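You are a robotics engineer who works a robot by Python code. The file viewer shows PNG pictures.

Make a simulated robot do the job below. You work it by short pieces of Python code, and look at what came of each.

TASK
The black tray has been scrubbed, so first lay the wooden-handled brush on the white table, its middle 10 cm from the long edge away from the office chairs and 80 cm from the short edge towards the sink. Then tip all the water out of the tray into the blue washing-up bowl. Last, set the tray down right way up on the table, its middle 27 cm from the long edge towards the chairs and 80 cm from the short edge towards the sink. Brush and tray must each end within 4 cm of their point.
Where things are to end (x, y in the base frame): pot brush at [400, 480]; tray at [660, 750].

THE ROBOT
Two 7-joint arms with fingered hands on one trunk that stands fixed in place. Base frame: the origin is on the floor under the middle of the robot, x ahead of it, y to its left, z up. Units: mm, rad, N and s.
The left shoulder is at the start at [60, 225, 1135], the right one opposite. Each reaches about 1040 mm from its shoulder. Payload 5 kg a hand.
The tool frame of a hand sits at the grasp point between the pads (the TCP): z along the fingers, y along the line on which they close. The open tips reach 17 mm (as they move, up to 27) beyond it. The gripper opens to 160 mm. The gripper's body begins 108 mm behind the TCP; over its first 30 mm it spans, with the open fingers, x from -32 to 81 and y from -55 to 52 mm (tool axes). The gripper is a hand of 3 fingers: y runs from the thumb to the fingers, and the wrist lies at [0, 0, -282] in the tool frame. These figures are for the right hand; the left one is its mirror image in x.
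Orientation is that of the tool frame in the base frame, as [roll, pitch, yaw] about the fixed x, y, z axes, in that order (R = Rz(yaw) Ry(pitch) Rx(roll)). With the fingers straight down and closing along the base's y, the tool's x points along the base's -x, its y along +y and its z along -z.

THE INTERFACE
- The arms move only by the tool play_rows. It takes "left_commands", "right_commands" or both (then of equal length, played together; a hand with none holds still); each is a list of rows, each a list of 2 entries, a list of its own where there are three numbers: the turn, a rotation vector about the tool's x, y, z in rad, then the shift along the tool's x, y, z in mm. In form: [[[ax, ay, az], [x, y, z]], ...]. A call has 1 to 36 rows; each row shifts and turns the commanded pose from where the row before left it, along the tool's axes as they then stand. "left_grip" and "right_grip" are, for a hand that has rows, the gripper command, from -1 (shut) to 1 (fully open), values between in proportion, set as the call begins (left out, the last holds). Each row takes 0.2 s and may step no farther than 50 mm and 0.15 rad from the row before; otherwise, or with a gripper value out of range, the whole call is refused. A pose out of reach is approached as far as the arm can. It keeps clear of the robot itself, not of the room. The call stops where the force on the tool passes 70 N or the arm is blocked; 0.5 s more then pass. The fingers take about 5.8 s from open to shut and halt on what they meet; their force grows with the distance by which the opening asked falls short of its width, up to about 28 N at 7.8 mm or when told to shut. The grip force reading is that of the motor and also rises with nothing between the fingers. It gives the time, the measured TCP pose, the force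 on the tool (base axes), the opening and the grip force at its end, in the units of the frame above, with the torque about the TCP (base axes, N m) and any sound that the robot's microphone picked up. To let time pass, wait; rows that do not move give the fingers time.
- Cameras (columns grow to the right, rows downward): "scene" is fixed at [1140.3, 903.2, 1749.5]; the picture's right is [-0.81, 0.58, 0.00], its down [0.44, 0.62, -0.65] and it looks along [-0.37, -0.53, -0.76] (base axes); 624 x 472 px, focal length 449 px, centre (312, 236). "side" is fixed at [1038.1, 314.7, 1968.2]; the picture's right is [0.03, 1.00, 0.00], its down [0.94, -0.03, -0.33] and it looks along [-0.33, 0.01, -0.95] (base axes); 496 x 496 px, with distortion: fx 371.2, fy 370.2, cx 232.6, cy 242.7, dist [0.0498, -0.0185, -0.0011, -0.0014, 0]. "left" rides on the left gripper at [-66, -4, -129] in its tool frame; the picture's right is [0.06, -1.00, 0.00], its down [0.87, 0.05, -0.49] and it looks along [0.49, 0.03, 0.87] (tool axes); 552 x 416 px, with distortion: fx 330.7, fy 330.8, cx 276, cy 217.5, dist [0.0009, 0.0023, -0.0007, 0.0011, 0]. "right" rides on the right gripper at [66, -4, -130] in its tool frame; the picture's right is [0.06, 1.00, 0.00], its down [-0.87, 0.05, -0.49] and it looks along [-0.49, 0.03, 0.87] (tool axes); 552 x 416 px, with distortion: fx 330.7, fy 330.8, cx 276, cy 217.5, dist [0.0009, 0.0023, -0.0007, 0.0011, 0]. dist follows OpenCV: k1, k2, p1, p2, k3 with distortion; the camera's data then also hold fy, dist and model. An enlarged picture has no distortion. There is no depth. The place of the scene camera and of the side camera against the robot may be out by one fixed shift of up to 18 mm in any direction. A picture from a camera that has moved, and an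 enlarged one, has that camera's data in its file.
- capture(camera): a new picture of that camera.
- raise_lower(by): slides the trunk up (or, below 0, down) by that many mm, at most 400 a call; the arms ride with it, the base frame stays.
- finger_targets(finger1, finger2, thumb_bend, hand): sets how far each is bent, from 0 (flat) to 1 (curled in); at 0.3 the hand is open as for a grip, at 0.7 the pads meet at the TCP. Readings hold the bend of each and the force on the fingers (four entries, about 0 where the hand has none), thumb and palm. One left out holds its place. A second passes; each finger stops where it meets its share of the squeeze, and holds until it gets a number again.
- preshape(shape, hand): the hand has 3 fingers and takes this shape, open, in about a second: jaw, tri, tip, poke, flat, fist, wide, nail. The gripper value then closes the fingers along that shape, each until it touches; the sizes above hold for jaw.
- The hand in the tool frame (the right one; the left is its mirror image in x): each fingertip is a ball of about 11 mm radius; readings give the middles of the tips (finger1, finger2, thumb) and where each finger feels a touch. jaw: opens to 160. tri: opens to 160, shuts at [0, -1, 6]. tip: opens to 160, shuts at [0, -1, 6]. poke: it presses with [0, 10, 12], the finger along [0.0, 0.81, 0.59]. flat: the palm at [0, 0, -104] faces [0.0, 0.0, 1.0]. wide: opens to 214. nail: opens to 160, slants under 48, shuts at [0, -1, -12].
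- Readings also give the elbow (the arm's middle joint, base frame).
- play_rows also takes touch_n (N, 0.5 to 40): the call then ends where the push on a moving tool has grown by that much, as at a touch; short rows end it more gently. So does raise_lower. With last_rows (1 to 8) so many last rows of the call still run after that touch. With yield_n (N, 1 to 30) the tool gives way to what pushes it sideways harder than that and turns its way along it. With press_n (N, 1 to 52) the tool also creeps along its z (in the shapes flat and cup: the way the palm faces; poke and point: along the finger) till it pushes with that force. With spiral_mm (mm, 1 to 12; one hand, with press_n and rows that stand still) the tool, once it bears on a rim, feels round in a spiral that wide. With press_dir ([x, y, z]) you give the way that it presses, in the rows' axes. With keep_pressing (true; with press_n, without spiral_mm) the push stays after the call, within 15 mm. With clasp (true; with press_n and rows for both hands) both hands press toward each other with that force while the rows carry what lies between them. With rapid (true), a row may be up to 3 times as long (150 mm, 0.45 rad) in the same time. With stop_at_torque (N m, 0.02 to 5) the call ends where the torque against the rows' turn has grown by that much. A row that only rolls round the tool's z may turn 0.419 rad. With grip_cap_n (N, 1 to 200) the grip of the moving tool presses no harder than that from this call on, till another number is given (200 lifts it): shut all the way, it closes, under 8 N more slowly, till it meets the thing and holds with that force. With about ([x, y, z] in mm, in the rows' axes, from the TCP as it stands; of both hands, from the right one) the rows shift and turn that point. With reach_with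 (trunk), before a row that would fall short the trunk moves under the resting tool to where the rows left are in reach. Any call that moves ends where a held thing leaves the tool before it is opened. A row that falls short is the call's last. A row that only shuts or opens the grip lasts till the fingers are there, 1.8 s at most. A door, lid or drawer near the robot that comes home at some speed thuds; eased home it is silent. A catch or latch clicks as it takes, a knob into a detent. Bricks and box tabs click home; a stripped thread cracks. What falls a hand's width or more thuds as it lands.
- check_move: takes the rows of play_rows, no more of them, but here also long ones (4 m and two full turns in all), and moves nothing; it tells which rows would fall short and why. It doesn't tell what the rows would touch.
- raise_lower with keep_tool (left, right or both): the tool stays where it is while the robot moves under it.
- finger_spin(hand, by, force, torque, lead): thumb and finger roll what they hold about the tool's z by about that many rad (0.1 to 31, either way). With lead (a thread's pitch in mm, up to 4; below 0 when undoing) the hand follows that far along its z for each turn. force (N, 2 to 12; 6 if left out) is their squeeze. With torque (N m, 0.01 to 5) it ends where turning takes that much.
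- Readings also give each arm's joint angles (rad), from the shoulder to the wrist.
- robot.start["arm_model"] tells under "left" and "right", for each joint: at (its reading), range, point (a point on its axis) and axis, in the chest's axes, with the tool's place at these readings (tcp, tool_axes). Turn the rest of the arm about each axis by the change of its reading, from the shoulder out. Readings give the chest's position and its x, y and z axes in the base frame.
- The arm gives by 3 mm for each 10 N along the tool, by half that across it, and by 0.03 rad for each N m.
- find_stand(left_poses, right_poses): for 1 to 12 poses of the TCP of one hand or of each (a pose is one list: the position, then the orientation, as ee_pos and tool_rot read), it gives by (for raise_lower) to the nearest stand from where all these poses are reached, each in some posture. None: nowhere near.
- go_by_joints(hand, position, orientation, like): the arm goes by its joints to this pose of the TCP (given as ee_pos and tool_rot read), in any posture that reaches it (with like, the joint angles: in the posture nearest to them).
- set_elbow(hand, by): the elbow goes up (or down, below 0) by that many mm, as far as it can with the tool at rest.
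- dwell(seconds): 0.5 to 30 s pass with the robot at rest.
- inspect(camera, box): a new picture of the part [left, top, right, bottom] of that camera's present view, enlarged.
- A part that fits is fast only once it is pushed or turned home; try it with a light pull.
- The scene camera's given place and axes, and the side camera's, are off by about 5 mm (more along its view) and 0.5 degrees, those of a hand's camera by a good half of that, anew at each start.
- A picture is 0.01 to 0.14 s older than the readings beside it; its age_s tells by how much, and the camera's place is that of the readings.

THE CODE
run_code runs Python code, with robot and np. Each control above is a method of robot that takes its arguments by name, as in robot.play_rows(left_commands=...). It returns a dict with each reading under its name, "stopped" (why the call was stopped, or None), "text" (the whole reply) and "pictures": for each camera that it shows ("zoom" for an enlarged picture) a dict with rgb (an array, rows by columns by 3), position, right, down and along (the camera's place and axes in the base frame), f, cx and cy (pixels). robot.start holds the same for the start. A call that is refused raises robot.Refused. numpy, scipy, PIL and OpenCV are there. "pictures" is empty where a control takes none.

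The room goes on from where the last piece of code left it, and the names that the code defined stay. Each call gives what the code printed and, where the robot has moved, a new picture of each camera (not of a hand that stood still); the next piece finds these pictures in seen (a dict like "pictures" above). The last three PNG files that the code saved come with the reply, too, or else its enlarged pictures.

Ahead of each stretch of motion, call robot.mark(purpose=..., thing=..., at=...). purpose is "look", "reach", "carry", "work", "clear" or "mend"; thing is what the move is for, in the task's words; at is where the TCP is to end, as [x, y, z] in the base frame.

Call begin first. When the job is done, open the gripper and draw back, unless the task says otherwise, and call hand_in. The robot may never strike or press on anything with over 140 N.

Request:
begin()

```text
The code runs in /workdir/runs/start0.
time_s: 0.0
left_ee_pos: [213.8, 302.3, 1210.7]
left_tool_rot: [3.14, 0.0, -3.141]
left_force: [0.1, -0.6, -0.9]
left_wrist_torque: [0.04, -0.01, 0.02]
left_finger_gap: 159.9
left_grip_force: 0.1
left_shape: jaw
left_bend: [0.3, 0.3, 0.3]
left_finger forces: [0.0, 0.1, 0.0, 0.1, 0.1, 0.0]
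left_fingertips: [[-14.3, 91.1, 5.9], [15.1, 91.7, 6.4], [0.8, -92.1, 4.6]]
left_joint angles: [0.33, -0.656, 0.297, 2.253, -0.733, 1.803, 0.93]
left_elbow: [-138.8, 265.1, 1481.5]
right_ee_pos: [530.5, 28.4, 1179.6]
right_tool_rot: [3.139, 0.001, -3.141]
right_force: [-0.4, -0.6, 0.5]
right_wrist_torque: [0.02, -0.01, -0.02]
right_finger_gap: 159.4
right_grip_force: 0.0
right_shape: jaw
right_bend: [0.3, 0.3, 0.3]
right_finger forces: [0.1, 0.0, 0.0, 0.1, 0.0, 0.1]
right_fingertips: [[15.1, 89.8, 7.3], [-14.6, 89.5, 6.9], [-0.1, -91.8, 4.2]]
right_joint angles: [-0.625, 0.557, 0.021, 1.41, -0.799, 1.676, -1.351]
right_elbow: [260.3, -199.4, 1486.9]
trunk travel left (down, up): [-523.0, 67.0]
chest position: [1.3, -0.0, 1134.6]
chest axes: [[1.0, 0.0004, 0.0], [-0.0004, 1.0, -0.0001], [0.0, 0.0001, 1.0]]
at 0 s; pictures: scene, right, left, side
```

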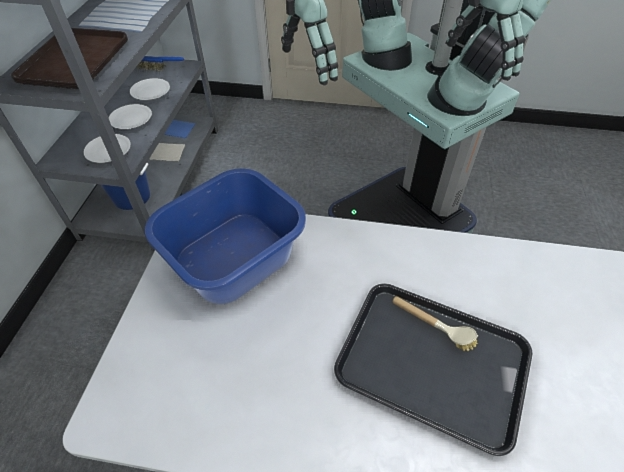

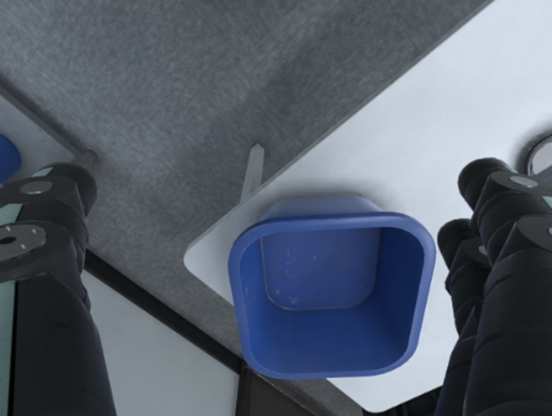

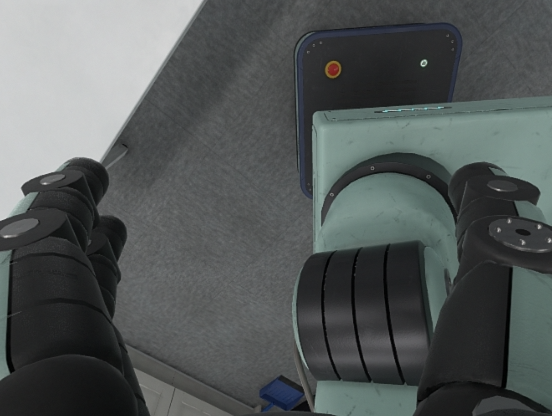

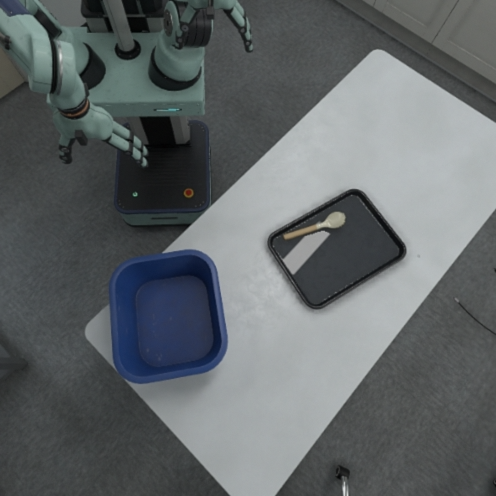

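```python
import json
print(robot.start.keys())
print(robot.start['arm_model'])
for k,v in robot.start['pictures'].items():
    print(k,{a:b for a,b in v.items() if a!='rgb'})
from PIL import Image
Z={}
Z['sc_tray']=robot.inspect(camera='scene',box=[325,270,545,465])['pictures']['zoom']
Z['si_tray']=robot.inspect(camera='side',box=[255,170,415,330])['pictures']['zoom']
Z['sc_brush']=robot.inspect(camera='scene',box=[385,280,495,363])['pictures']['zoom']
for k,v in Z.items():
    print(k,v['rgb'].shape,{a:b for a,b in v.items() if a!='rgb'})
```

```text
dict_keys(['stopped', 'text', 'time_s', 'left_ee_pos', 'left_tool_rot', 'left_force', 'left_wrist_torque', 'left_finger_gap', 'left_grip_force', 'left_shape', 'left_bend', 'left_finger forces', 'left_fingertips', 'left_joint angles', 'left_elbow', 'right_ee_pos', 'right_tool_rot', 'right_force', 'right_wrist_torque', 'right_finger_gap', 'right_grip_force', 'right_shape', 'right_bend', 'right_finger forces', 'right_fingertips', 'right_joint angles', 'right_elbow', 'trunk travel left (down, up)', 'chest position', 'chest axes', 'pictures', 'arm_model'])
{'left': {'at': [0.32952, -0.65642, 0.29706, 2.25339, -0.73374, 1.80258, 0.92956], 'range': [[-2.25147, 2.25147], [-1.46608, 2.05949], [-2.56563, 2.56563], [0.03491, 2.56563], [-2.86234, 2.86234], [-2.86234, 2.86234], [-3.00197, 3.00197]], 'point': [[60.0, 166.2, -160.3], [60.0, 224.7, 0.1], [-9.6, 235.1, 97.9], [-140.4, 265.9, 347.9], [-25.6, 281.5, 377.3], [213.2, 300.2, 358.6], [213.2, 300.2, 288.6]], 'axis': [[0.0, 0.3428, 0.9394], [-0.3236, 0.8889, -0.3244], [0.5775, -0.0861, -0.8118], [-0.09, 0.9816, -0.1681], [-0.9939, -0.0778, 0.0781], [-0.5181, 0.6933, 0.5008], [0.0003, -0.0007, 1.0]], 'slides': [False, False, False, False, False, False, False], 'tcp': [213.1, 300.4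, 76.8], 'tool_axes': [[-1.0, -0.0004, 0.0003], [-0.0004, 1.0, 0.0007], [-0.0003, 0.0007, -1.0]]}, 'right': {'at': [-0.62465, 0.55624, 0.02007, 1.4097, -0.79901, 1.67587, -1.35141], 'range': [[-2.25147, 2.25147], [-1.46608, 2.05949], [-2.56563, 2.56563], [0.03491, 2.56563], [-2.86234, 2.86234], [-2.86234, 2.86234], [-3.00197, 3.00197]], 'point': [[60.0, -166.3, -160.4], [60.0, -224.9, 0.1], [111.6, -225.0, 109.0], [258.3, -199.6, 350.6], [353.9, -129.8, 368.0], [530.9, 27.3, 326.9], [530.9, 27.4, 256.9]], 'axis': [[0.0, 0.343, -0.9394], [-0.5848, 0.762, 0.2782], [0.4282, -0.0012, 0.9037], [-0.5986, 0.7488, 0.2847], [0.7369, 0.654, -0.1709], [-0.1879, 0.8461, -0.4989], [-0.0004, 0.0014, -1.0]], 'slides': [False, False, False, False, False, False, False], 'tcp': [530.8, 27.7, 45.2], 'tool_axes': [[-1.0, 0.0009, 0.0004], [0.0009, 1.0, 0.0014], [-0.0004, 0.0014, -1.0]]}}
scene {'position': array([1140.3,  903.2, 1749.5]), 'right': array([-0.8142,  0.5806,  0.    ]), 'down': array([ 0.4433,  0.6217, -0.6457]), 'along': array([-0.3749, -0.5257, -0.7636]), 'f': 448.8, 'cx': 312.0, 'cy': 236.0, 'age_s': 0.032}
right {'position': array([ 463.5,   24. , 1309.8]), 'right': array([-6.27e-02,  9.98e-01,  4.00e-04]), 'down': array([0.8698, 0.0544, 0.4905]), 'along': array([ 0.4895,  0.0311, -0.8715]), 'f': 330.7, 'cx': 276.0, 'cy': 217.5, 'fy': 330.8, 'dist': array([ 0.0009,  0.0023, -0.0007,  0.0011,  0.    ]), 'model': 'radial', 'age_s': 0.045}
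left {'position': array([ 278.1,  295.8, 1340.7]), 'right': array([-0.0621, -0.9981, -0.0014]), 'down': array([-0.8682,  0.0534,  0.4933]), 'along': array([-0.4923,  0.0319, -0.8698]), 'f': 330.7, 'cx': 276.0, 'cy': 217.5, 'fy': 330.8, 'dist': array([ 0.0009,  0.0023, -0.0007,  0.0011,  0.    ]), 'model': 'radial', 'age_s': 0.041}
side {'position': array([1038.1,  314.7, 1968.2]), 'right': array([0.0347, 0.9994, 0.    ]), 'down': array([ 0.9447, -0.0328, -0.3263]), 'along': array([-0.3261,  0.0113, -0.9453]), 'f': 371.2, 'cx': 232.6, 'cy': 242.7, 'fy': 370.2, 'dist': array([ 0.0498, -0.0185, -0.0011, -0.0014,  0.    ]), 'model': 'radial', 'age_s': 0.027}
sc_tray (472, 624, 3) {'position': array([1140.3,  903.2, 1749.5]), 'right': array([-0.8142,  0.5806,  0.    ]), 'down': array([ 0.4433,  0.6217, -0.6457]), 'along': array([-0.3749, -0.5257, -0.7636]), 'f': 1086.2, 'cx': 14.3, 'cy': -82.3, 'age_s': 0.032}
si_tray (496, 496, 3) {'position': array([1038.1,  314.7, 1968.2]), 'right': array([0.0347, 0.9994, 0.    ]), 'down': array([ 0.9447, -0.0328, -0.3263]), 'along': array([-0.3261,  0.0113, -0.9453]), 'f': 1150.0, 'cx': -66.9, 'cy': 225.2, 'age_s': 0.027}
sc_brush (472, 624, 3) {'position': array([1140.3,  903.2, 1749.5]), 'right': array([-0.8142,  0.5806,  0.    ]), 'down': array([ 0.4433,  0.6217, -0.6457]), 'along': array([-0.3749, -0.5257, -0.7636]), 'f': 2545.6, 'cx': -414.1, 'cy': -249.0, 'age_s': 0.032}
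at 0 s; pictures: 002_zoom.png, 003_zoom.png, 004_zoom.png
```

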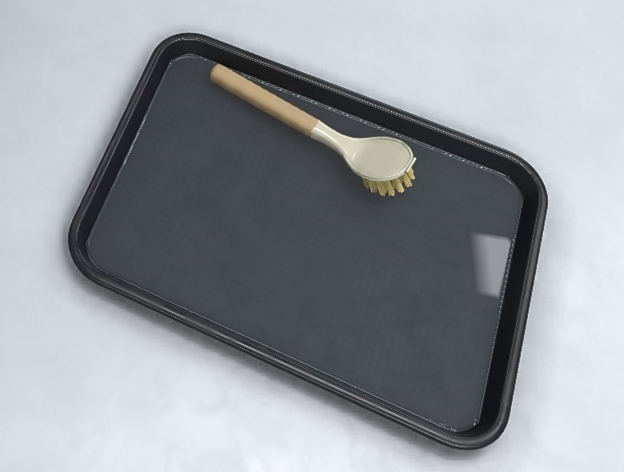

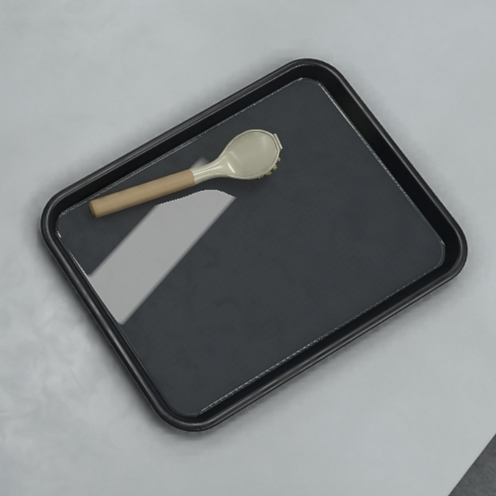

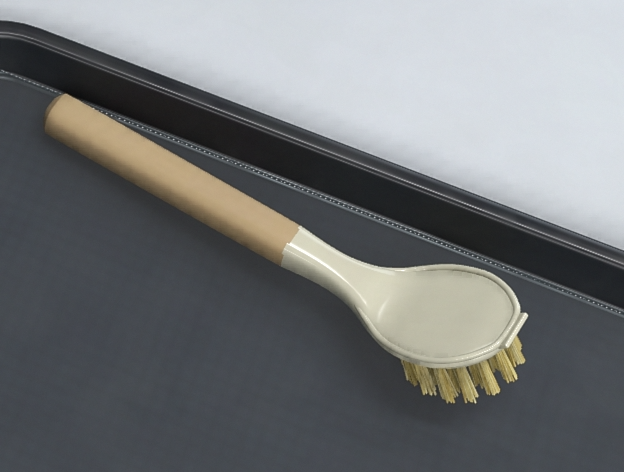

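```python
Z['sc_bowl']=robot.inspect(camera='scene',box=[130,160,325,310])['pictures']['zoom']
Z['si_bowl']=robot.inspect(camera='side',box=[75,235,240,400])['pictures']['zoom']
Z['r_bowl']=robot.inspect(camera='right',box=[170,180,460,400])['pictures']['zoom']
P0=robot.start['pictures']
import cv2
def ray(c,uv):
    u,v=uv
    fx=c['f']; fy=c.get('fy',fx)
    if 'dist' in c and c['dist'] is not None:
        K=np.array([[fx,0,c['cx']],[0,fy,c['cy']],[0,0,1.]])
        x,y=cv2.undistortPoints(np.array([[[u,v]]],float),K,np.array(c['dist'],float))[0,0]
    else:
        x=(u-c['cx'])/fx;y=(v-c['cy'])/fy
    d=np.array(c['right'])*x+np.array(c['down'])*y+np.array(c['along'])
    return np.array(c['position'],float),d/np.linalg.norm(d)
def proj(c,P):
    P=np.atleast_2d(np.array(P,float))-c['position']
    X=np.c_[P@c['right'],P@c['down'],P@c['along']]
    fx=c['f']; fy=c.get('fy',fx)
    K=np.array([[fx,0,c['cx']],[0,fy,c['cy']],[0,0,1.]])
    d=np.array(c['dist'],float) if 'dist' in c and c['dist'] is not None else np.zeros(5)
    return cv2.projectPoints(X,np.zeros(3),np.zeros(3),K,d)[0][:,0]
def onz(c,uv,z):
    o,d=ray(c,uv);return o+d*(z-o[2])/d[2]
def tri(*obs):
    A=np.zeros((3,3));b=np.zeros(3);rs=[ray(c,uv) for c,uv in obs]
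    for o,d in rs:
        M=np.eye(3)-np.outer(d,d);A+=M;b+=M@o
    p=np.linalg.solve(A,b)
    return p.round(1),[round(float(np.linalg.norm(np.cross(p-o,d))),1) for o,d in rs]
print('handle end',tri((Z['sc_tray'],(214,73)),(Z['si_tray'],(92,209))))
print('handle join',tri((Z['sc_tray'],(315,128)),(Z['si_tray'],(193,177))))
print('head end',tri((Z['sc_tray'],(411,164)),(Z['si_tray'],(279,141))))
```

```text
handle end (array([597.1, 511.9, 736. ]), [2.7, 2.7])
handle join (array([566.9, 627.8, 751.8]), [3.9, 3.9])
head end (array([540.5, 719.6, 787.3]), [4.3, 4.3])
at 0 s; pictures: 005_zoom.png, 006_zoom.png, 007_zoom.png
```

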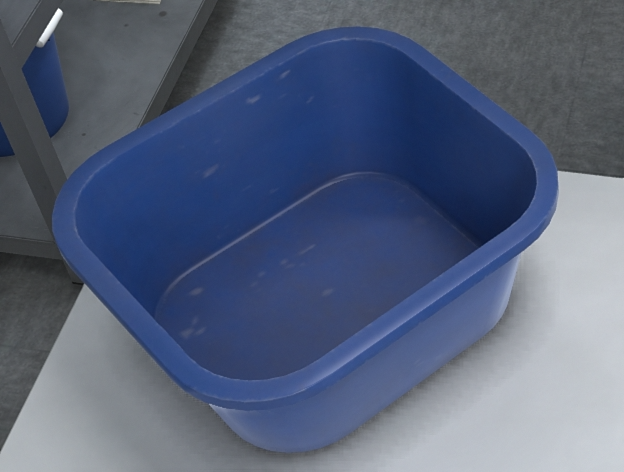

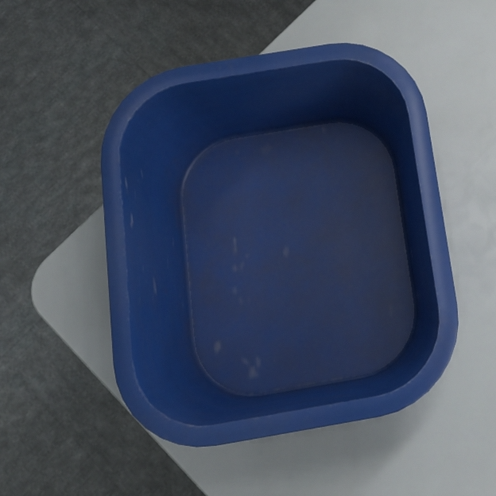

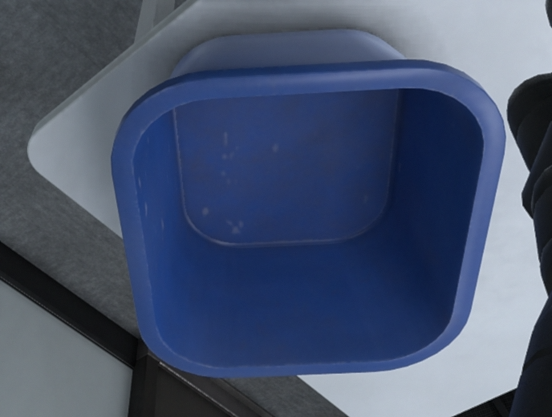

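```python
for n,a,b,c in [('A',(328,292),(286,252),(276,148)),('B',(196,292),(218,346),(206,211)),('C',(188,332),(252,372),(236,230))]:
    print(n,tri((Z['sc_bowl'],a),(Z['si_bowl'],b)),tri((Z['sc_bowl'],a),(Z['r_bowl'],c)),tri((Z['si_bowl'],b),(Z['r_bowl'],c)),tri((Z['sc_bowl'],a),(Z['si_bowl'],b),(Z['r_bowl'],c)))
print('corner',tri((Z['si_bowl'],(31,290)),(Z['r_bowl'],(27,150))))
Z['sc_rh']=robot.inspect(camera='scene',box=[260,0,370,90])['pictures']['zoom']
Z['si_rh']=robot.inspect(camera='side',box=[50,85,160,195])['pictures']['zoom']
Z['si_lh']=robot.inspect(camera='side',box=[160,0,270,110])['pictures']['zoom']
from scipy.spatial.transform import Rotation as Ro
def pose(r,h):
    return np.array(r[h+'_ee_pos'],float),Ro.from_euler('xyz',r[h+'_tool_rot']).as_matrix()
def draw(c,pts,name,lines=None,sc=1):
    im=np.ascontiguousarray(c['rgb'].copy())
    if sc!=1: im=cv2.resize(im,None,fx=sc,fy=sc,interpolation=cv2.INTER_CUBIC)
    f=lambda q:tuple(int(round(((x+.5)*sc-.5)*16)) for x in q)
    if pts is not None and len(pts):
        for q in proj(c,pts): cv2.circle(im,f(q),3*16,(255,0,0),1,cv2.LINE_AA,4)
    for L in (lines or []):
        q=proj(c,L)
        for a,b in zip(q[:-1],q[1:]): cv2.line(im,f(a),f(b),(255,255,0),1,cv2.LINE_AA,4)
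    if name: Image.fromarray(im).save(name)
    return im
for k,h in [('sc_rh','right'),('si_rh','right'),('si_lh','left')]:
    p,R=pose(robot.start,h)
    T=p+np.array(robot.start[h+'_fingertips'])@R.T
    draw(Z[k],T,k+'.png')
```

```text
A (array([865. , 117.2, 726.8]), [2.8, 2.8]) (array([869.3, 132.3, 748.5]), [2.1, 2.1]) (array([869.7, 125.6, 753.6]), [5.0, 5.0]) (array([869.6, 127.6, 747.6]), [5.4, 7.6, 3.8])
B (array([962.7,  46.3, 726.2]), [1.8, 1.8]) (array([965.8,  61.6, 747.2]), [2.5, 2.5]) (array([965. ,  55.8, 753. ]), [4.1, 4.1]) (array([965.7,  57.3, 746.7]), [5.3, 6.7, 3.5])
C (array([989.5,  83.4, 725.8]), [2.8, 2.8]) (array([991.6,  99.4, 748.8]), [2.8, 2.8]) (array([991.9,  92.7, 753.8]), [4.7, 4.7]) (array([992.1,  94.6, 747.9]), [6.0, 7.5, 3.8])
corner (array([ 900.1, -150.3,  738.4]), [3.6, 3.6])
at 0 s; pictures: sc_rh.png, si_rh.png, si_lh.png
```

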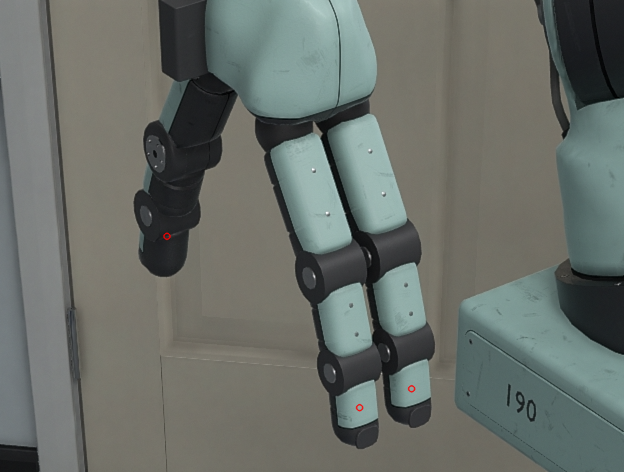

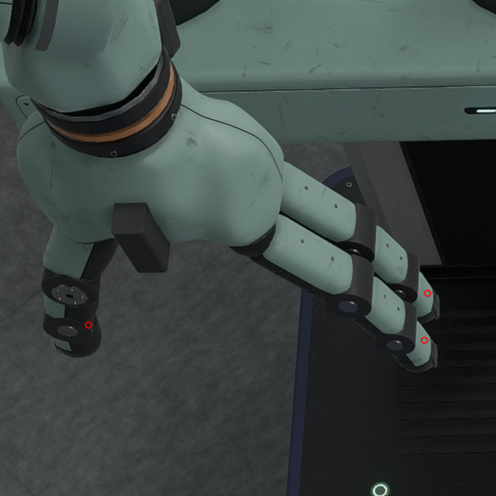

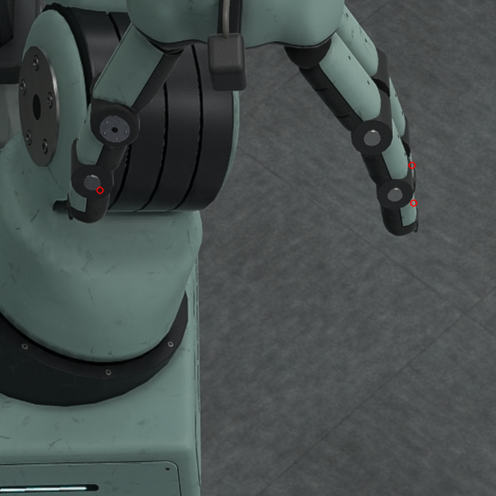

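```python
from scipy.optimize import least_squares
def tips(r,h):
    p,R=pose(r,h);return p+np.array(r[h+'_fingertips'])@R.T
TR=tips(robot.start,'right');TL=tips(robot.start,'left')
print(TR,TL)
known=[('scene',Z['sc_rh'],(356,425),TR[0]),('scene',Z['sc_rh'],(408,406),TR[1]),('scene',Z['sc_rh'],(163,254),TR[2]),
('side',Z['si_rh'],(416,354),TR[0]),('side',Z['si_rh'],(419,306),TR[1]),('side',Z['si_rh'],(80,339),TR[2]),
('side',Z['si_lh'],(91,204),TL[2]),('side',Z['si_lh'],(402,217),TL[0] if TL[0][0]>TL[1][0] else TL[1])]
if TR[0][0]<TR[1][0]:
    known=[(a,b,c,(TR[1] if d is not None and np.allclose(d,TR[0]) else TR[0] if np.allclose(d,TR[1]) else d)) for a,b,c,d in known]
ties=[[('scene',Z['sc_bowl'],a),('side',Z['si_bowl'],b),('right',Z['r_bowl'],c)] for a,b,c in [((328,292),(286,252),(276,148)),((196,292),(218,346),(206,211)),((188,332),(252,372),(236,230))]]
ties+=[[('scene',Z['sc_tray'],a),('side',Z['si_tray'],b)] for a,b in [((214,73),(92,209)),((315,128),(193,177)),((411,164),(279,141))]]
def corr(c,dp,dr):
    c=dict(c);R=Ro.from_rotvec(dr).as_matrix()
    c['position']=c['position']+dp
    for k in ('right','down','along'): c[k]=R@c[k]
    return c
def cam_of(n,c,x):
    if n=='scene': return corr(c,x[0:3]+x[3:6],x[6:9])
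    if n=='side': return corr(c,x[0:3]+x[9:12],x[12:15])
    B=np.c_[c['right'],c['down'],c['along']]
    if n=='right': return corr(c,B@x[15:18],B@x[18:21])
    if n=='left': return corr(c,B@x[21:24],B@x[24:27])
def res(x):
    r=[x[0:3]/10,x[3:6]/4,x[6:9]/0.006,x[9:12]/4,x[12:15]/0.006,x[15:18]/2,x[18:21]/0.003,x[21:24]/2,x[24:27]/0.003]
    for n,c,uv,P in known:
        o,d=ray(cam_of(n,c,x),uv);r.append(np.cross(P-o,d)/1.5)
    for i,t in enumerate(ties):
        P=x[27+3*i:30+3*i]
        for n,c,uv in t:
            o,d=ray(cam_of(n,c,x),uv);r.append(np.cross(P-o,d)/1.2)
    return np.concatenate(r)
def calib():
    global X
    x0=np.r_[np.zeros(27),np.concatenate([tri(*[(c,uv) for n,c,uv in t])[0] for t in ties])]
    s=least_squares(res,x0,x_scale='jac');X=s.x
    np.set_printoptions(suppress=True,precision=3,linewidth=150)
    print(s.cost,X[:27].reshape(-1,3),X[27:].reshape(-1,3))
calib()
def C(k):
    n={'sc':'scene','si':'side','r':'right','l':'left'}[k.split('_')[0]]
    return cam_of(n,Z[k],X)
Z['sc_0']=P0['scene'];Z['si_0']=P0['side'];Z['r_0']=P0['right'];Z['l_0']=P0['left']
```

```text
[[ 515.35384603  118.20966389 1172.5177481 ]
 [ 545.05360515  117.92622946 1172.94666876]
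 [ 530.65883688  -63.38872432 1175.162111  ]] [[ 228.04600125  393.41774006 1204.94509816]
 [ 198.64565035  394.0011115  1204.44605439]
 [ 213.05457912  210.20698506 1205.9533225 ]]
2.7203321033587886 [[-4.018 -0.173  4.738]
 [ 0.09  -1.366 -0.259]
 [-0.004 -0.002 -0.002]
 [-0.733  1.339  1.017]
 [ 0.005  0.    -0.001]
 [-0.701 -0.424  0.161]
 [ 0.001 -0.001  0.   ]
 [-0.     0.    -0.   ]
 [-0.    -0.    -0.   ]] [[865.433 127.984 754.88 ]
 [961.     57.953 753.962]
 [987.459  94.995 754.708]
 [602.274 515.396 761.201]
 [572.701 629.345 776.452]
 [546.673 719.691 810.91 ]]
at 0 s; pictures: none, as the robot has not moved
```

```python
Z['sc_c1']=robot.inspect(camera='scene',box=[325,325,429,404])['pictures']['zoom']
Z['sc_c2']=robot.inspect(camera='scene',box=[440,385,544,464])['pictures']['zoom']
Z['sc_c3']=robot.inspect(camera='scene',box=[345,272,449,351])['pictures']['zoom']
```

```text
at 0 s; pictures: 011_zoom.png, 012_zoom.png, 013_zoom.png
```

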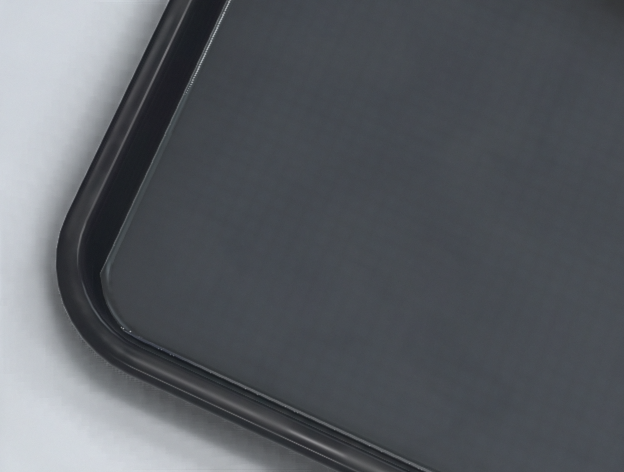

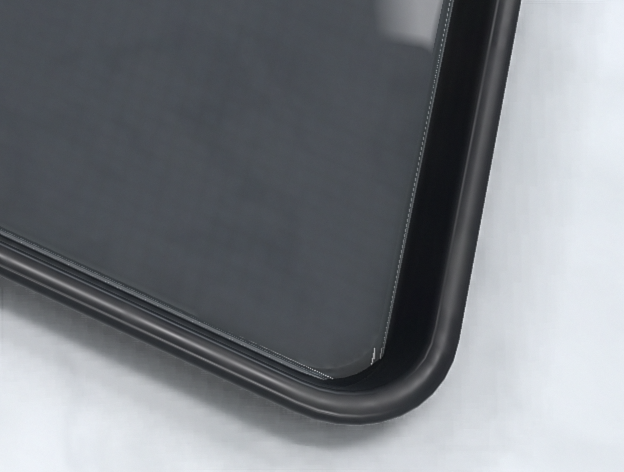

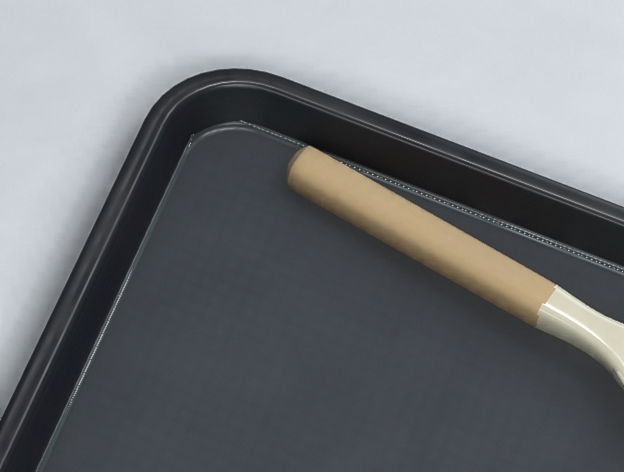

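```python
Z['si_c1']=robot.inspect(camera='side',box=[262,195,352,285])['pictures']['zoom']
Z['si_c2']=robot.inspect(camera='side',box=[328,183,412,267])['pictures']['zoom']
Z['r_tr']=robot.inspect(camera='right',box=[460,110,552,200])['pictures']['zoom']
```

```text
at 0 s; pictures: 014_zoom.png, 015_zoom.png, 016_zoom.png
```

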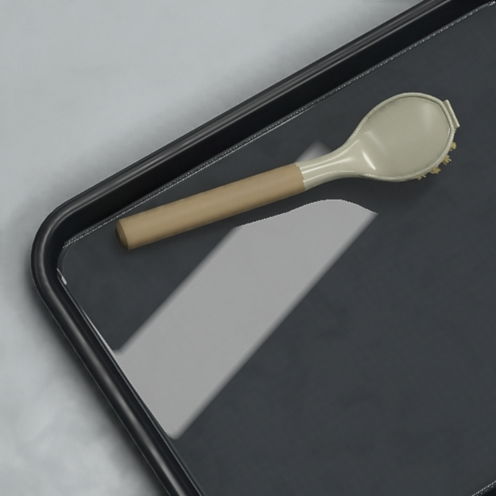

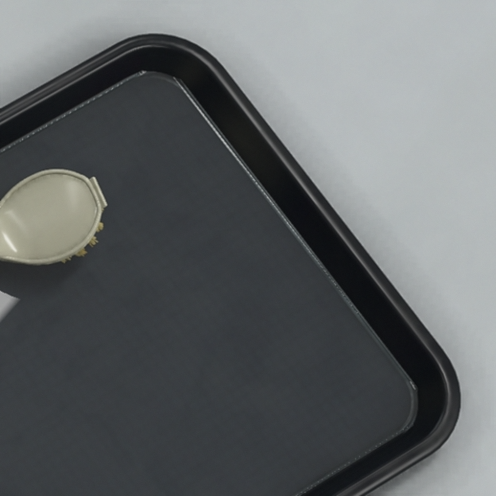

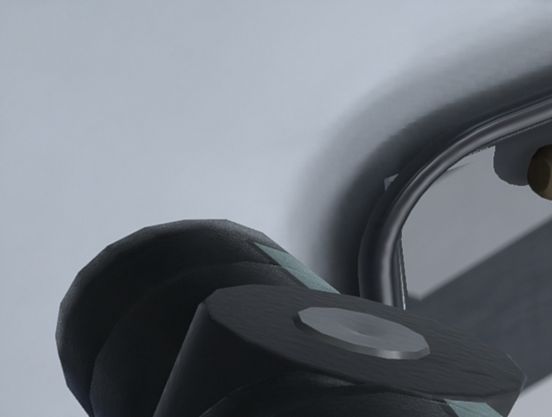

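```python
def rrect(cx,cy,yaw,a,b,r,z,n=10):
    pts=[]
    for k,(sx,sy) in enumerate([(1,1),(-1,1),(-1,-1),(1,-1)]):
        for t in np.linspace(k*np.pi/2,(k+1)*np.pi/2,n):
            pts.append([sx*(a-r)+r*np.cos(t),sy*(b-r)+r*np.sin(t)])
    pts.append(pts[0]);pts=np.array(pts)
    c,s=np.cos(yaw),np.sin(yaw)
    return np.c_[cx+c*pts[:,0]-s*pts[:,1],cy+s*pts[:,0]+c*pts[:,1],np.full(len(pts),z)]
def sdf(P,cx,cy,yaw,a,b,r):
    c,s=np.cos(yaw),np.sin(yaw);dx=P[:,0]-cx;dy=P[:,1]-cy
    q=np.abs(np.c_[c*dx+s*dy,-s*dx+c*dy])-[a-r,b-r]
    return np.linalg.norm(np.maximum(q,0),axis=1)+np.minimum(q.max(1),0)-r
def contour(mask):
    cs,_=cv2.findContours(mask.astype(np.uint8),cv2.RETR_EXTERNAL,cv2.CHAIN_APPROX_NONE)
    return max(cs,key=cv2.contourArea)[:,0].astype(float)
def rays(c,uvs):
    return c['position'],np.array([ray(c,uv)[1] for uv in uvs])
def fit_rr(obs,x0,fixz=None):
    rs=[rays(c,u) for c,u in obs]
    def f(x):
        z=x[6] if fixz is None else fixz
        return np.concatenate([sdf(o+d*((z-o[2])/d[:,2])[:,None],*x[:6]) for o,d in rs])
    s=least_squares(f,x0,loss='soft_l1');return s.x,np.std(s.fun)
tobs=[(C(k),contour(Z[k]['rgb'].mean(2)<95)[::4]) for k in ('sc_tray','si_tray')]
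tray,e=fit_rr(tobs,[680,680,2.1,190,140,30,780]);print('tray',tray,e)
for o in tobs: print(fit_rr([o],tray,fixz=tray[6]))
# water rectangle corners
print('water c',tri((C('sc_c2'),(377,360)),(C('si_c2'),(414,387))))
for z in (755,758):
    print(z,[onz(C('sc_c3'),uv,z).round(0) for uv in [(243,121),(192,137),(620,268),(72,400)]], onz(C('r_tr'),(385,179),z))
# bowl rim outer
bo=[(C('sc_bowl'),[(52,222),(58,197),(80,168),(150,124),(230,80),(300,41),(330,30),(360,27),(395,34),(425,50),(480,93),(530,133),(552,160),(558,185)]),
(C('si_bowl'),[(101,160),(106,128),(125,97),(165,72),(220,61),(300,48),(345,43),(385,54),(415,82),(426,115),(440,200),(456,300),(458,325),(104,220),(110,310),(114,365)]),
(C('r_bowl'),[(111,160),(122,240),(136,320),(150,353),(185,374),(230,377),(300,375),(380,371),(430,358),(462,330),(480,260),(500,170)])]
bowl,e=fit_rr(bo,[870,130,0.05,195,160,70,920]);print('bowl outer',bowl,e)
bi=[(C('sc_bowl'),[(75,220),(82,190),(105,165),(170,127),(250,82),(310,50),(350,39),(390,46),(420,66),(470,105),(515,142),(535,175),(528,208),(505,231),(430,283),(350,339),(300,370),(255,380),(215,373),(180,350),(130,295),(90,250)]),
(C('si_bowl'),[(120,165),(128,125),(160,93),(200,80),(280,67),(340,59),(380,70),(405,100),(420,190),(438,310),(430,355),(400,383),(350,398),(280,410),(200,426),(165,415),(140,385),(130,320),(125,240)]),
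(C('r_bowl'),[(133,165),(145,130),(190,102),(250,94),(330,91),(410,88),(455,98),(482,130),(478,190),(462,270),(450,320),(420,349),(370,358),(290,362),(210,364),(175,352),(158,325),(145,245)])]
bowli,e=fit_rr(bi,[870,130,0.05,180,145,60,920]);print('bowl inner',bowli,e)
# table edges at z=750
for k,L in [('sc_0',[(306,214),(620,251),(154,252),(70,420),(80,457),(170,471)]),('si_0',[(165,250),(370,53),(390,55),(494,121),(494,212),(277,494),(229,494),(88,338)])]:
    print(k,[onz(C(k),uv,750)[:2].round(0) for uv in L])
draw(C('sc_0'),[[400,480,750],[660,750,750]],'a.png',[rrect(*tray),rrect(*bowl),rrect(*bowli)],2)
draw(C('si_0'),[[400,480,750],[660,750,750]],'b.png',[rrect(*tray),rrect(*bowl),rrect(*bowli)],2)
draw(C('r_tr'),None,'c.png',[rrect(*tray)])
```

```text
tray [640.023 689.778   2.069 206.102 154.048  50.416 764.431] 1.639044208967077
(array([639.427, 690.397,   2.069, 204.793, 154.882,  50.785, 764.431]), np.float64(1.0409503969466387))
(array([640.944, 688.82 ,   2.069, 208.098, 152.731,  49.637, 764.431]), np.float64(0.9047118161591559))
water c (array([652.4, 908.9, 747.8]), [0.8, 0.8])
755 [array([603., 481., 755.]), array([626., 474., 755.]), array([522., 629., 755.]), array([750., 542., 755.])] [612.055 466.427 755.   ]
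758 [array([604., 482., 758.]), array([628., 475., 758.]), array([524., 630., 758.]), array([751., 543., 758.])] [611.25  464.029 758.   ]
bowl outer [868.34  139.333   0.13  180.727 159.684  84.588 897.693] 1.309787500779626
bowl inner [866.632 139.685   0.129 161.447 142.007  68.36  899.603] 1.0877562652800248
sc_0 [array([607., 123.]), array([-34., 764.]), array([1044.,   -9.]), array([1379.,  325.]), array([1384.,  413.]), array([1243.,  547.])]
si_0 [array([630., 103.]), array([-206.,  940.]), array([-192., 1021.]), array([ 149., 1364.]), array([ 528., 1266.]), array([1358.,  435.]), array([1353.,  301.]), array([ 915., -132.])]
at 0 s; pictures: a.png, b.png, c.png
```

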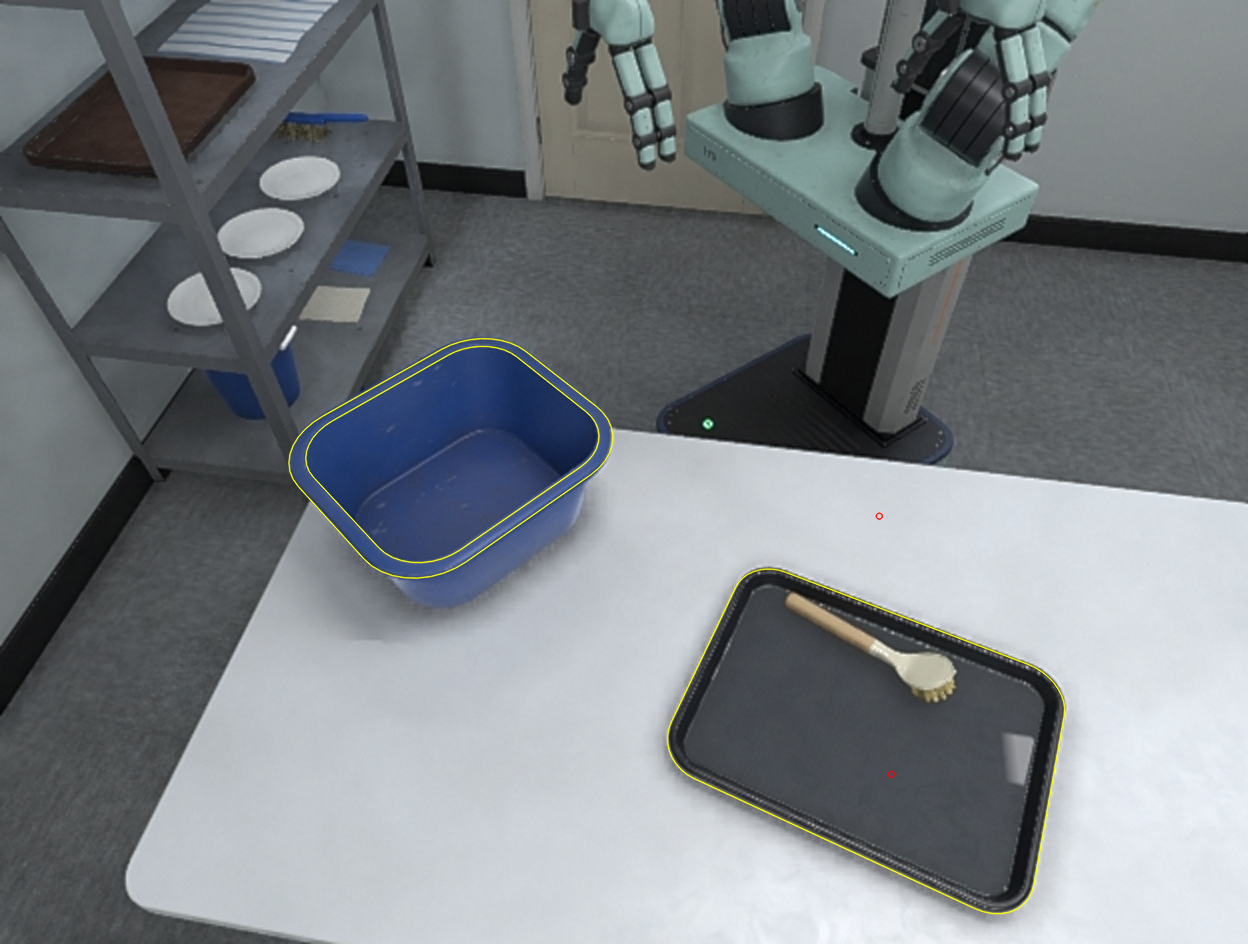

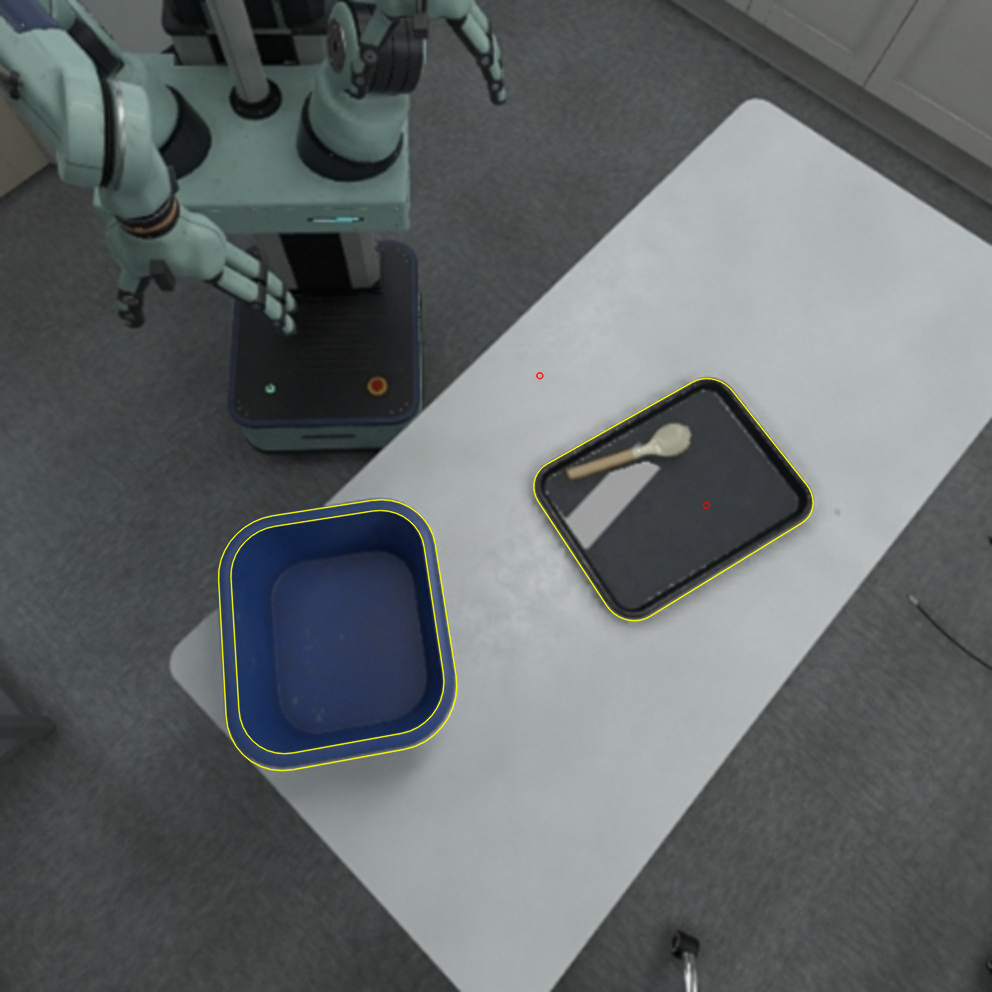

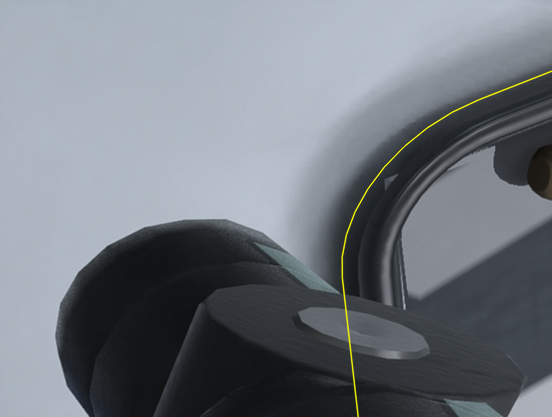

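```python
from scipy.spatial.transform import Slerp
AM=robot.start['arm_model']
def fk(h,q,chest=np.array([1.3,0,1134.6]),allp=False):
    m=AM[h];R=np.eye(3);t=np.zeros(3);pts=[]
    for i in range(7):
        a=np.array(m['axis'][i]);a=a/np.linalg.norm(a);p=np.array(m['point'][i])
        pts.append(R@p+t+chest)
        Ri=Ro.from_rotvec(a*(q[i]-m['at'][i])).as_matrix()
        t=R@(p-Ri@p)+t;R=R@Ri
    P=R@np.array(m['tcp'])+t+chest;Rt=R@np.array(m['tool_axes']).T
    return (P,Rt,np.array(pts)) if allp else (P,Rt)
def ik(h,p,R,q0,chest=np.array([1.3,0,1134.6])):
    rg=np.array(AM[h]['range'])
    def f(q):
        P,Rt=fk(h,q,chest)
        return np.r_[P-p,300*Ro.from_matrix(Rt@R.T).as_rotvec(),1.0*(q-q0)]
    s=least_squares(f,np.clip(q0,rg[:,0]+.03,rg[:,1]-.03),bounds=(rg[:,0]+.02,rg[:,1]-.02))
    return s.x,np.linalg.norm(s.fun[:6])
D=np.deg2rad
def Rz(a): return Ro.from_rotvec([0,0,a]).as_matrix()
def Rv(v): return Ro.from_rotvec(v).as_matrix()
def down(yaz):
    y=np.array([np.cos(yaz),np.sin(yaz),0]);z=np.array([0,0,-1.]);return np.c_[np.cross(y,z),y,z]
CMD={h:pose(robot.start,h) for h in ('left','right')}
last=robot.start
def mkrows(start,poses):
    p,R=start;rows=[]
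    for p2,R2 in poses:
        rows.append([Ro.from_matrix(R.T@R2).as_rotvec().tolist(),(R.T@(np.array(p2)-p)).tolist()]);p,R=np.array(p2,float),R2
    return rows
def show(r,hs=('left','right')):
    print('t',r['time_s'],'stopped',r['stopped'],'chest',r.get('chest position'))
    for h in hs:
        p,R=pose(r,h)
        print(h,'pos',p,'err',(p-CMD[h][0]).round(1),'rerr',Ro.from_matrix(R@CMD[h][1].T).as_rotvec().round(3),'F',r[h+'_force'],'T',r[h+'_wrist_torque'],'gap',r[h+'_finger_gap'],'grip',r[h+'_grip_force'])
        print('   ff',r[h+'_finger forces'],'tips',r[h+'_fingertips'],'q',r[h+'_joint angles'],'elbow',r[h+'_elbow'])
    for k in r:
        if k not in robot.start and k!='pictures': print('  ',k,r[k])
def play(left=None,right=None,quiet=False,**kw):
    global last
    a={}
    for h,ps in (('left',left),('right',right)):
        if ps is not None: a[h+'_commands']=mkrows(CMD[h],ps)
    r=robot.play_rows(**a,**kw);last=r
    for h,ps in (('left',left),('right',right)):
        if ps is not None: CMD[h]=(np.array(ps[-1][0],float),ps[-1][1])
    if not quiet or r['stopped']: show(r,[h for h,ps in (('left',left),('right',right)) if ps is not None])
    if r['stopped']:
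        for h,ps in (('left',left),('right',right)):
            if ps is not None: CMD[h]=pose(r,h)
    return r
def check(left=None,right=None):
    a={}
    for h,ps in (('left',left),('right',right)):
        if ps is not None: a[h+'_commands']=mkrows(CMD[h],ps)
    print(robot.check_move(**a)['text'])
def ease(n):
    t=np.arange(1,n+1)/n;return t*t*(3-2*t)
def bez(ctrl,s):
    ctrl=np.array(ctrl,float);tt=np.linspace(0,1,400)
    from math import comb
    n=len(ctrl)-1
    P=sum(comb(n,i)*(tt**i*(1-tt)**(n-i))[:,None]*ctrl[i] for i in range(n+1))
    L=np.r_[0,np.cumsum(np.linalg.norm(np.diff(P,axis=0),axis=1))]
    if L[-1]<1e-6: return np.tile(ctrl[0],(len(s),1))
    return np.c_[[np.interp(np.array(s)*L[-1],L,P[:,k]) for k in range(P.shape[1])]].T
def path(start,p,R,n,via=(),r0=0,r1=1):
    s=ease(n);P=bez([start[0],*via,p],s)
    sl=Slerp([0,1],Ro.from_matrix([start[1],R]))
    return [(P[i],sl(float(np.clip((s[i]-r0)/(r1-r0),0,1))).as_matrix()) for i in range(n)]
gv=lambda gap:gap/80-1
he=tri((C('sc_brush'),(56,115)),(C('si_c1'),(124,234)));hj=tri((C('sc_brush'),(291,247)),(C('si_c1'),(302,177)));ht=tri((C('sc_brush'),(517,331)),(C('si_c1'),(452,113)))
print(he,hj,ht)
Rb=down(D(14.5))
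ps=path(CMD['left'],[577,612,900],Rb,22,via=[[480,530,1150]])
check(left=ps)
print(ik('left',np.array([577,612,780]),Rb,np.array(robot.start['left_joint angles'])))
```

```text
(array([602.7, 516.5, 762.7]), [0.4, 0.4]) (array([572.4, 630.1, 774.8]), [0.1, 0.1]) (array([544.7, 720. , 806.8]), [0.4, 0.4])
every row is in reach
left fingertips at the last pose, as now bent (base frame): [[668.0, 618.0, 894.0], [661.0, 647.0, 894.0], [487.0, 587.0, 895.0]]
(array([ 0.822,  0.889,  0.313,  1.299, -0.973,  1.027, -0.239]), np.float64(0.014077630671372833))
at 0 s; pictures: scene, side
```

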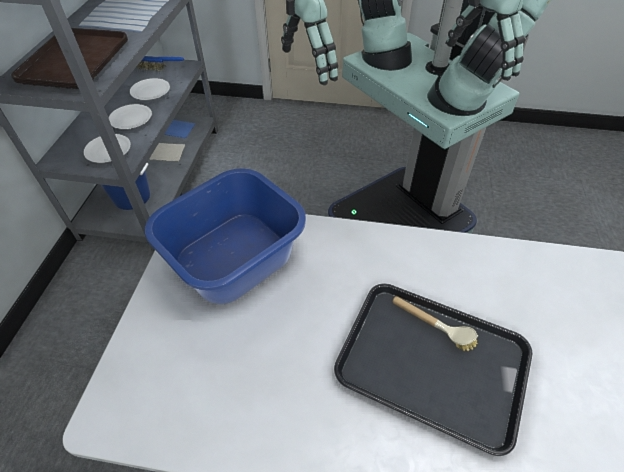

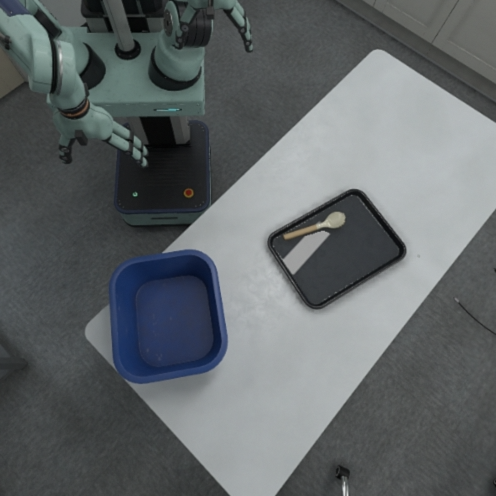

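```python
robot.mark(purpose='reach',thing='wooden-handled brush',at=[576,616,781])
ps=path(CMD['left'],[576,616,880],Rb,22,via=[[540,585,1120]])
r=play(left=ps,left_grip=gv(52))
print(r['text'])
Z['l_1']=robot.capture(camera='left')['pictures']['left']
Z['sc_l1']=robot.inspect(camera='scene',box=[385,200,515,300])['pictures']['zoom']
Z['si_l1']=robot.inspect(camera='side',box=[285,150,385,250])['pictures']['zoom']
R1=r
```

```text
t 5.0 stopped None chest [1.3, -0.0, 1134.6]
left pos [575.  614.9 880.5] err [-1.  -1.1  0.5] rerr [-0.002  0.001 -0.002] F [0.3, -0.4, 0.7] T [0.04, 0.02, 0.03] gap 52.6 grip 0.0
   ff [0.1, 0.0, 0.0, 0.0, 0.0, 0.0] tips [[-15.0, 35.4, 5.8], [14.3, 35.5, 6.9], [0.7, -38.1, 4.5]] q [0.6, 0.712, -0.01, 1.311, -0.646, 1.105, -0.475] elbow [299.5, 474.8, 1340.3]
   left joints allow a turn about the tool's z of [2.618, -5.061]
time_s: 5.0
left_ee_pos: [575.0, 614.9, 880.5]
left_tool_rot: [-3.14, 0.002, 1.822]
left_force: [0.3, -0.4, 0.7]
left_wrist_torque: [0.04, 0.02, 0.03]
left_finger_gap: 52.6
left_grip_force: 0.0
left_shape: jaw
left_bend: [0.57, 0.57, 0.57]
left_finger forces: [0.1, 0.0, 0.0, 0.0, 0.0, 0.0]
left_fingertips: [[-15.0, 35.4, 5.8], [14.3, 35.5, 6.9], [0.7, -38.1, 4.5]]
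left_joint angles: [0.6, 0.712, -0.01, 1.311, -0.646, 1.105, -0.475]
left_elbow: [299.5, 474.8, 1340.3]
right_ee_pos: [530.4, 28.6, 1179.6]
right_tool_rot: [3.139, 0.001, -3.141]
right_force: [0.0, -0.1, -0.2]
right_wrist_torque: [0.01, -0.02, 0.06]
right_finger_gap: 159.4
right_grip_force: 0.0
right_shape: jaw
right_bend: [0.3, 0.3, 0.3]
right_finger forces: [0.1, 0.1, 0.1, 0.1, 0.0, 0.1]
right_fingertips: [[15.1, 89.8, 7.3], [-14.6, 89.5, 6.9], [-0.1, -91.8, 4.2]]
right_joint angles: [-0.625, 0.557, 0.021, 1.41, -0.799, 1.676, -1.351]
right_elbow: [260.3, -199.4, 1486.9]
left joints allow a turn about the tool's z of: [2.618, -5.061]
trunk travel left (down, up): [-523.0, 67.0]
chest position: [1.3, -0.0, 1134.6]
chest axes: [[1.0, 0.0, 0.0], [0.0, 1.0, -0.0001], [0.0, 0.0001, 1.0]]
at 5 s; pictures: scene, left, side, 021_zoom.png, 022_zoom.png
```

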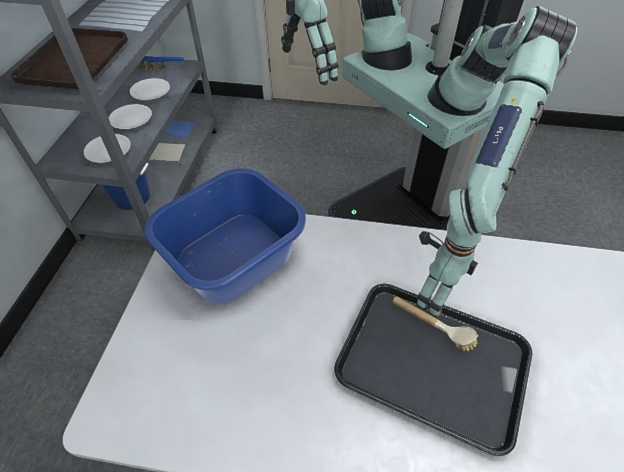

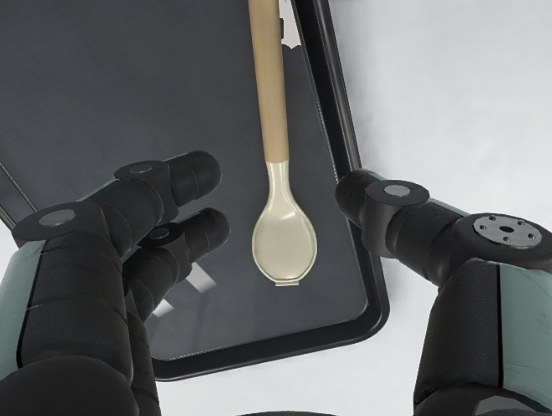

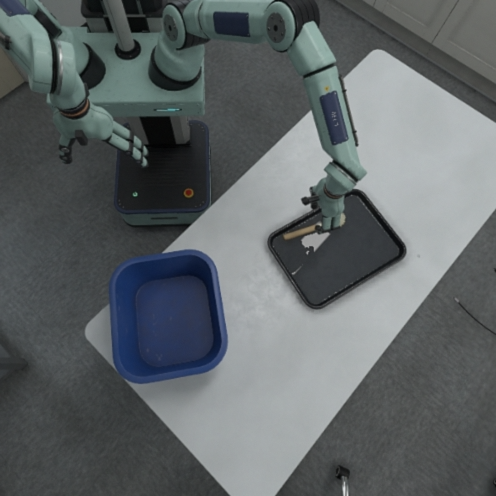

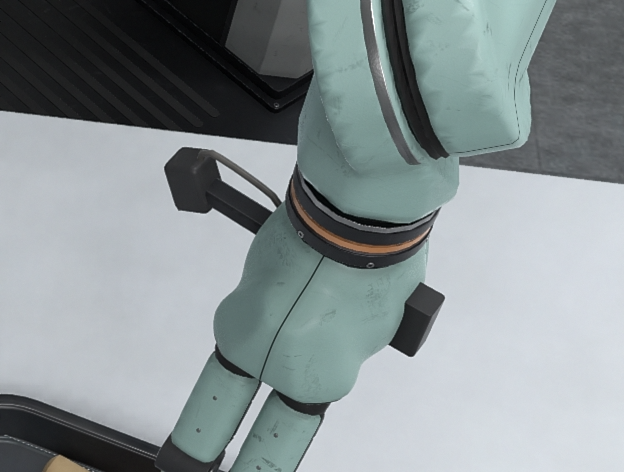

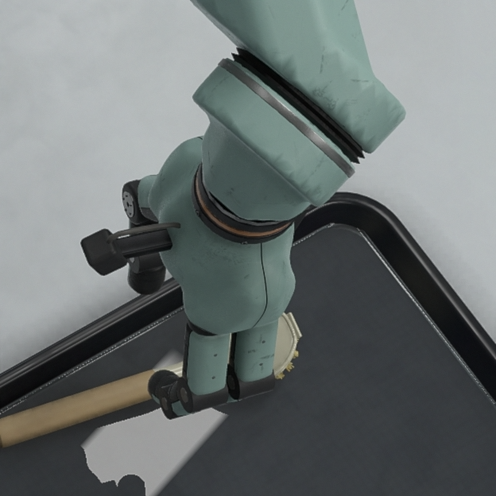

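```python
Z['l_1a']=robot.inspect(camera='left',box=[190,140,400,298])['pictures']['zoom']
Z['l_1b']=robot.inspect(camera='left',box=[280,265,410,363])['pictures']['zoom']
Z['l_1c']=robot.inspect(camera='left',box=[230,0,390,120])['pictures']['zoom']
```

```text
at 5 s; pictures: 024_zoom.png, 025_zoom.png, 026_zoom.png
```

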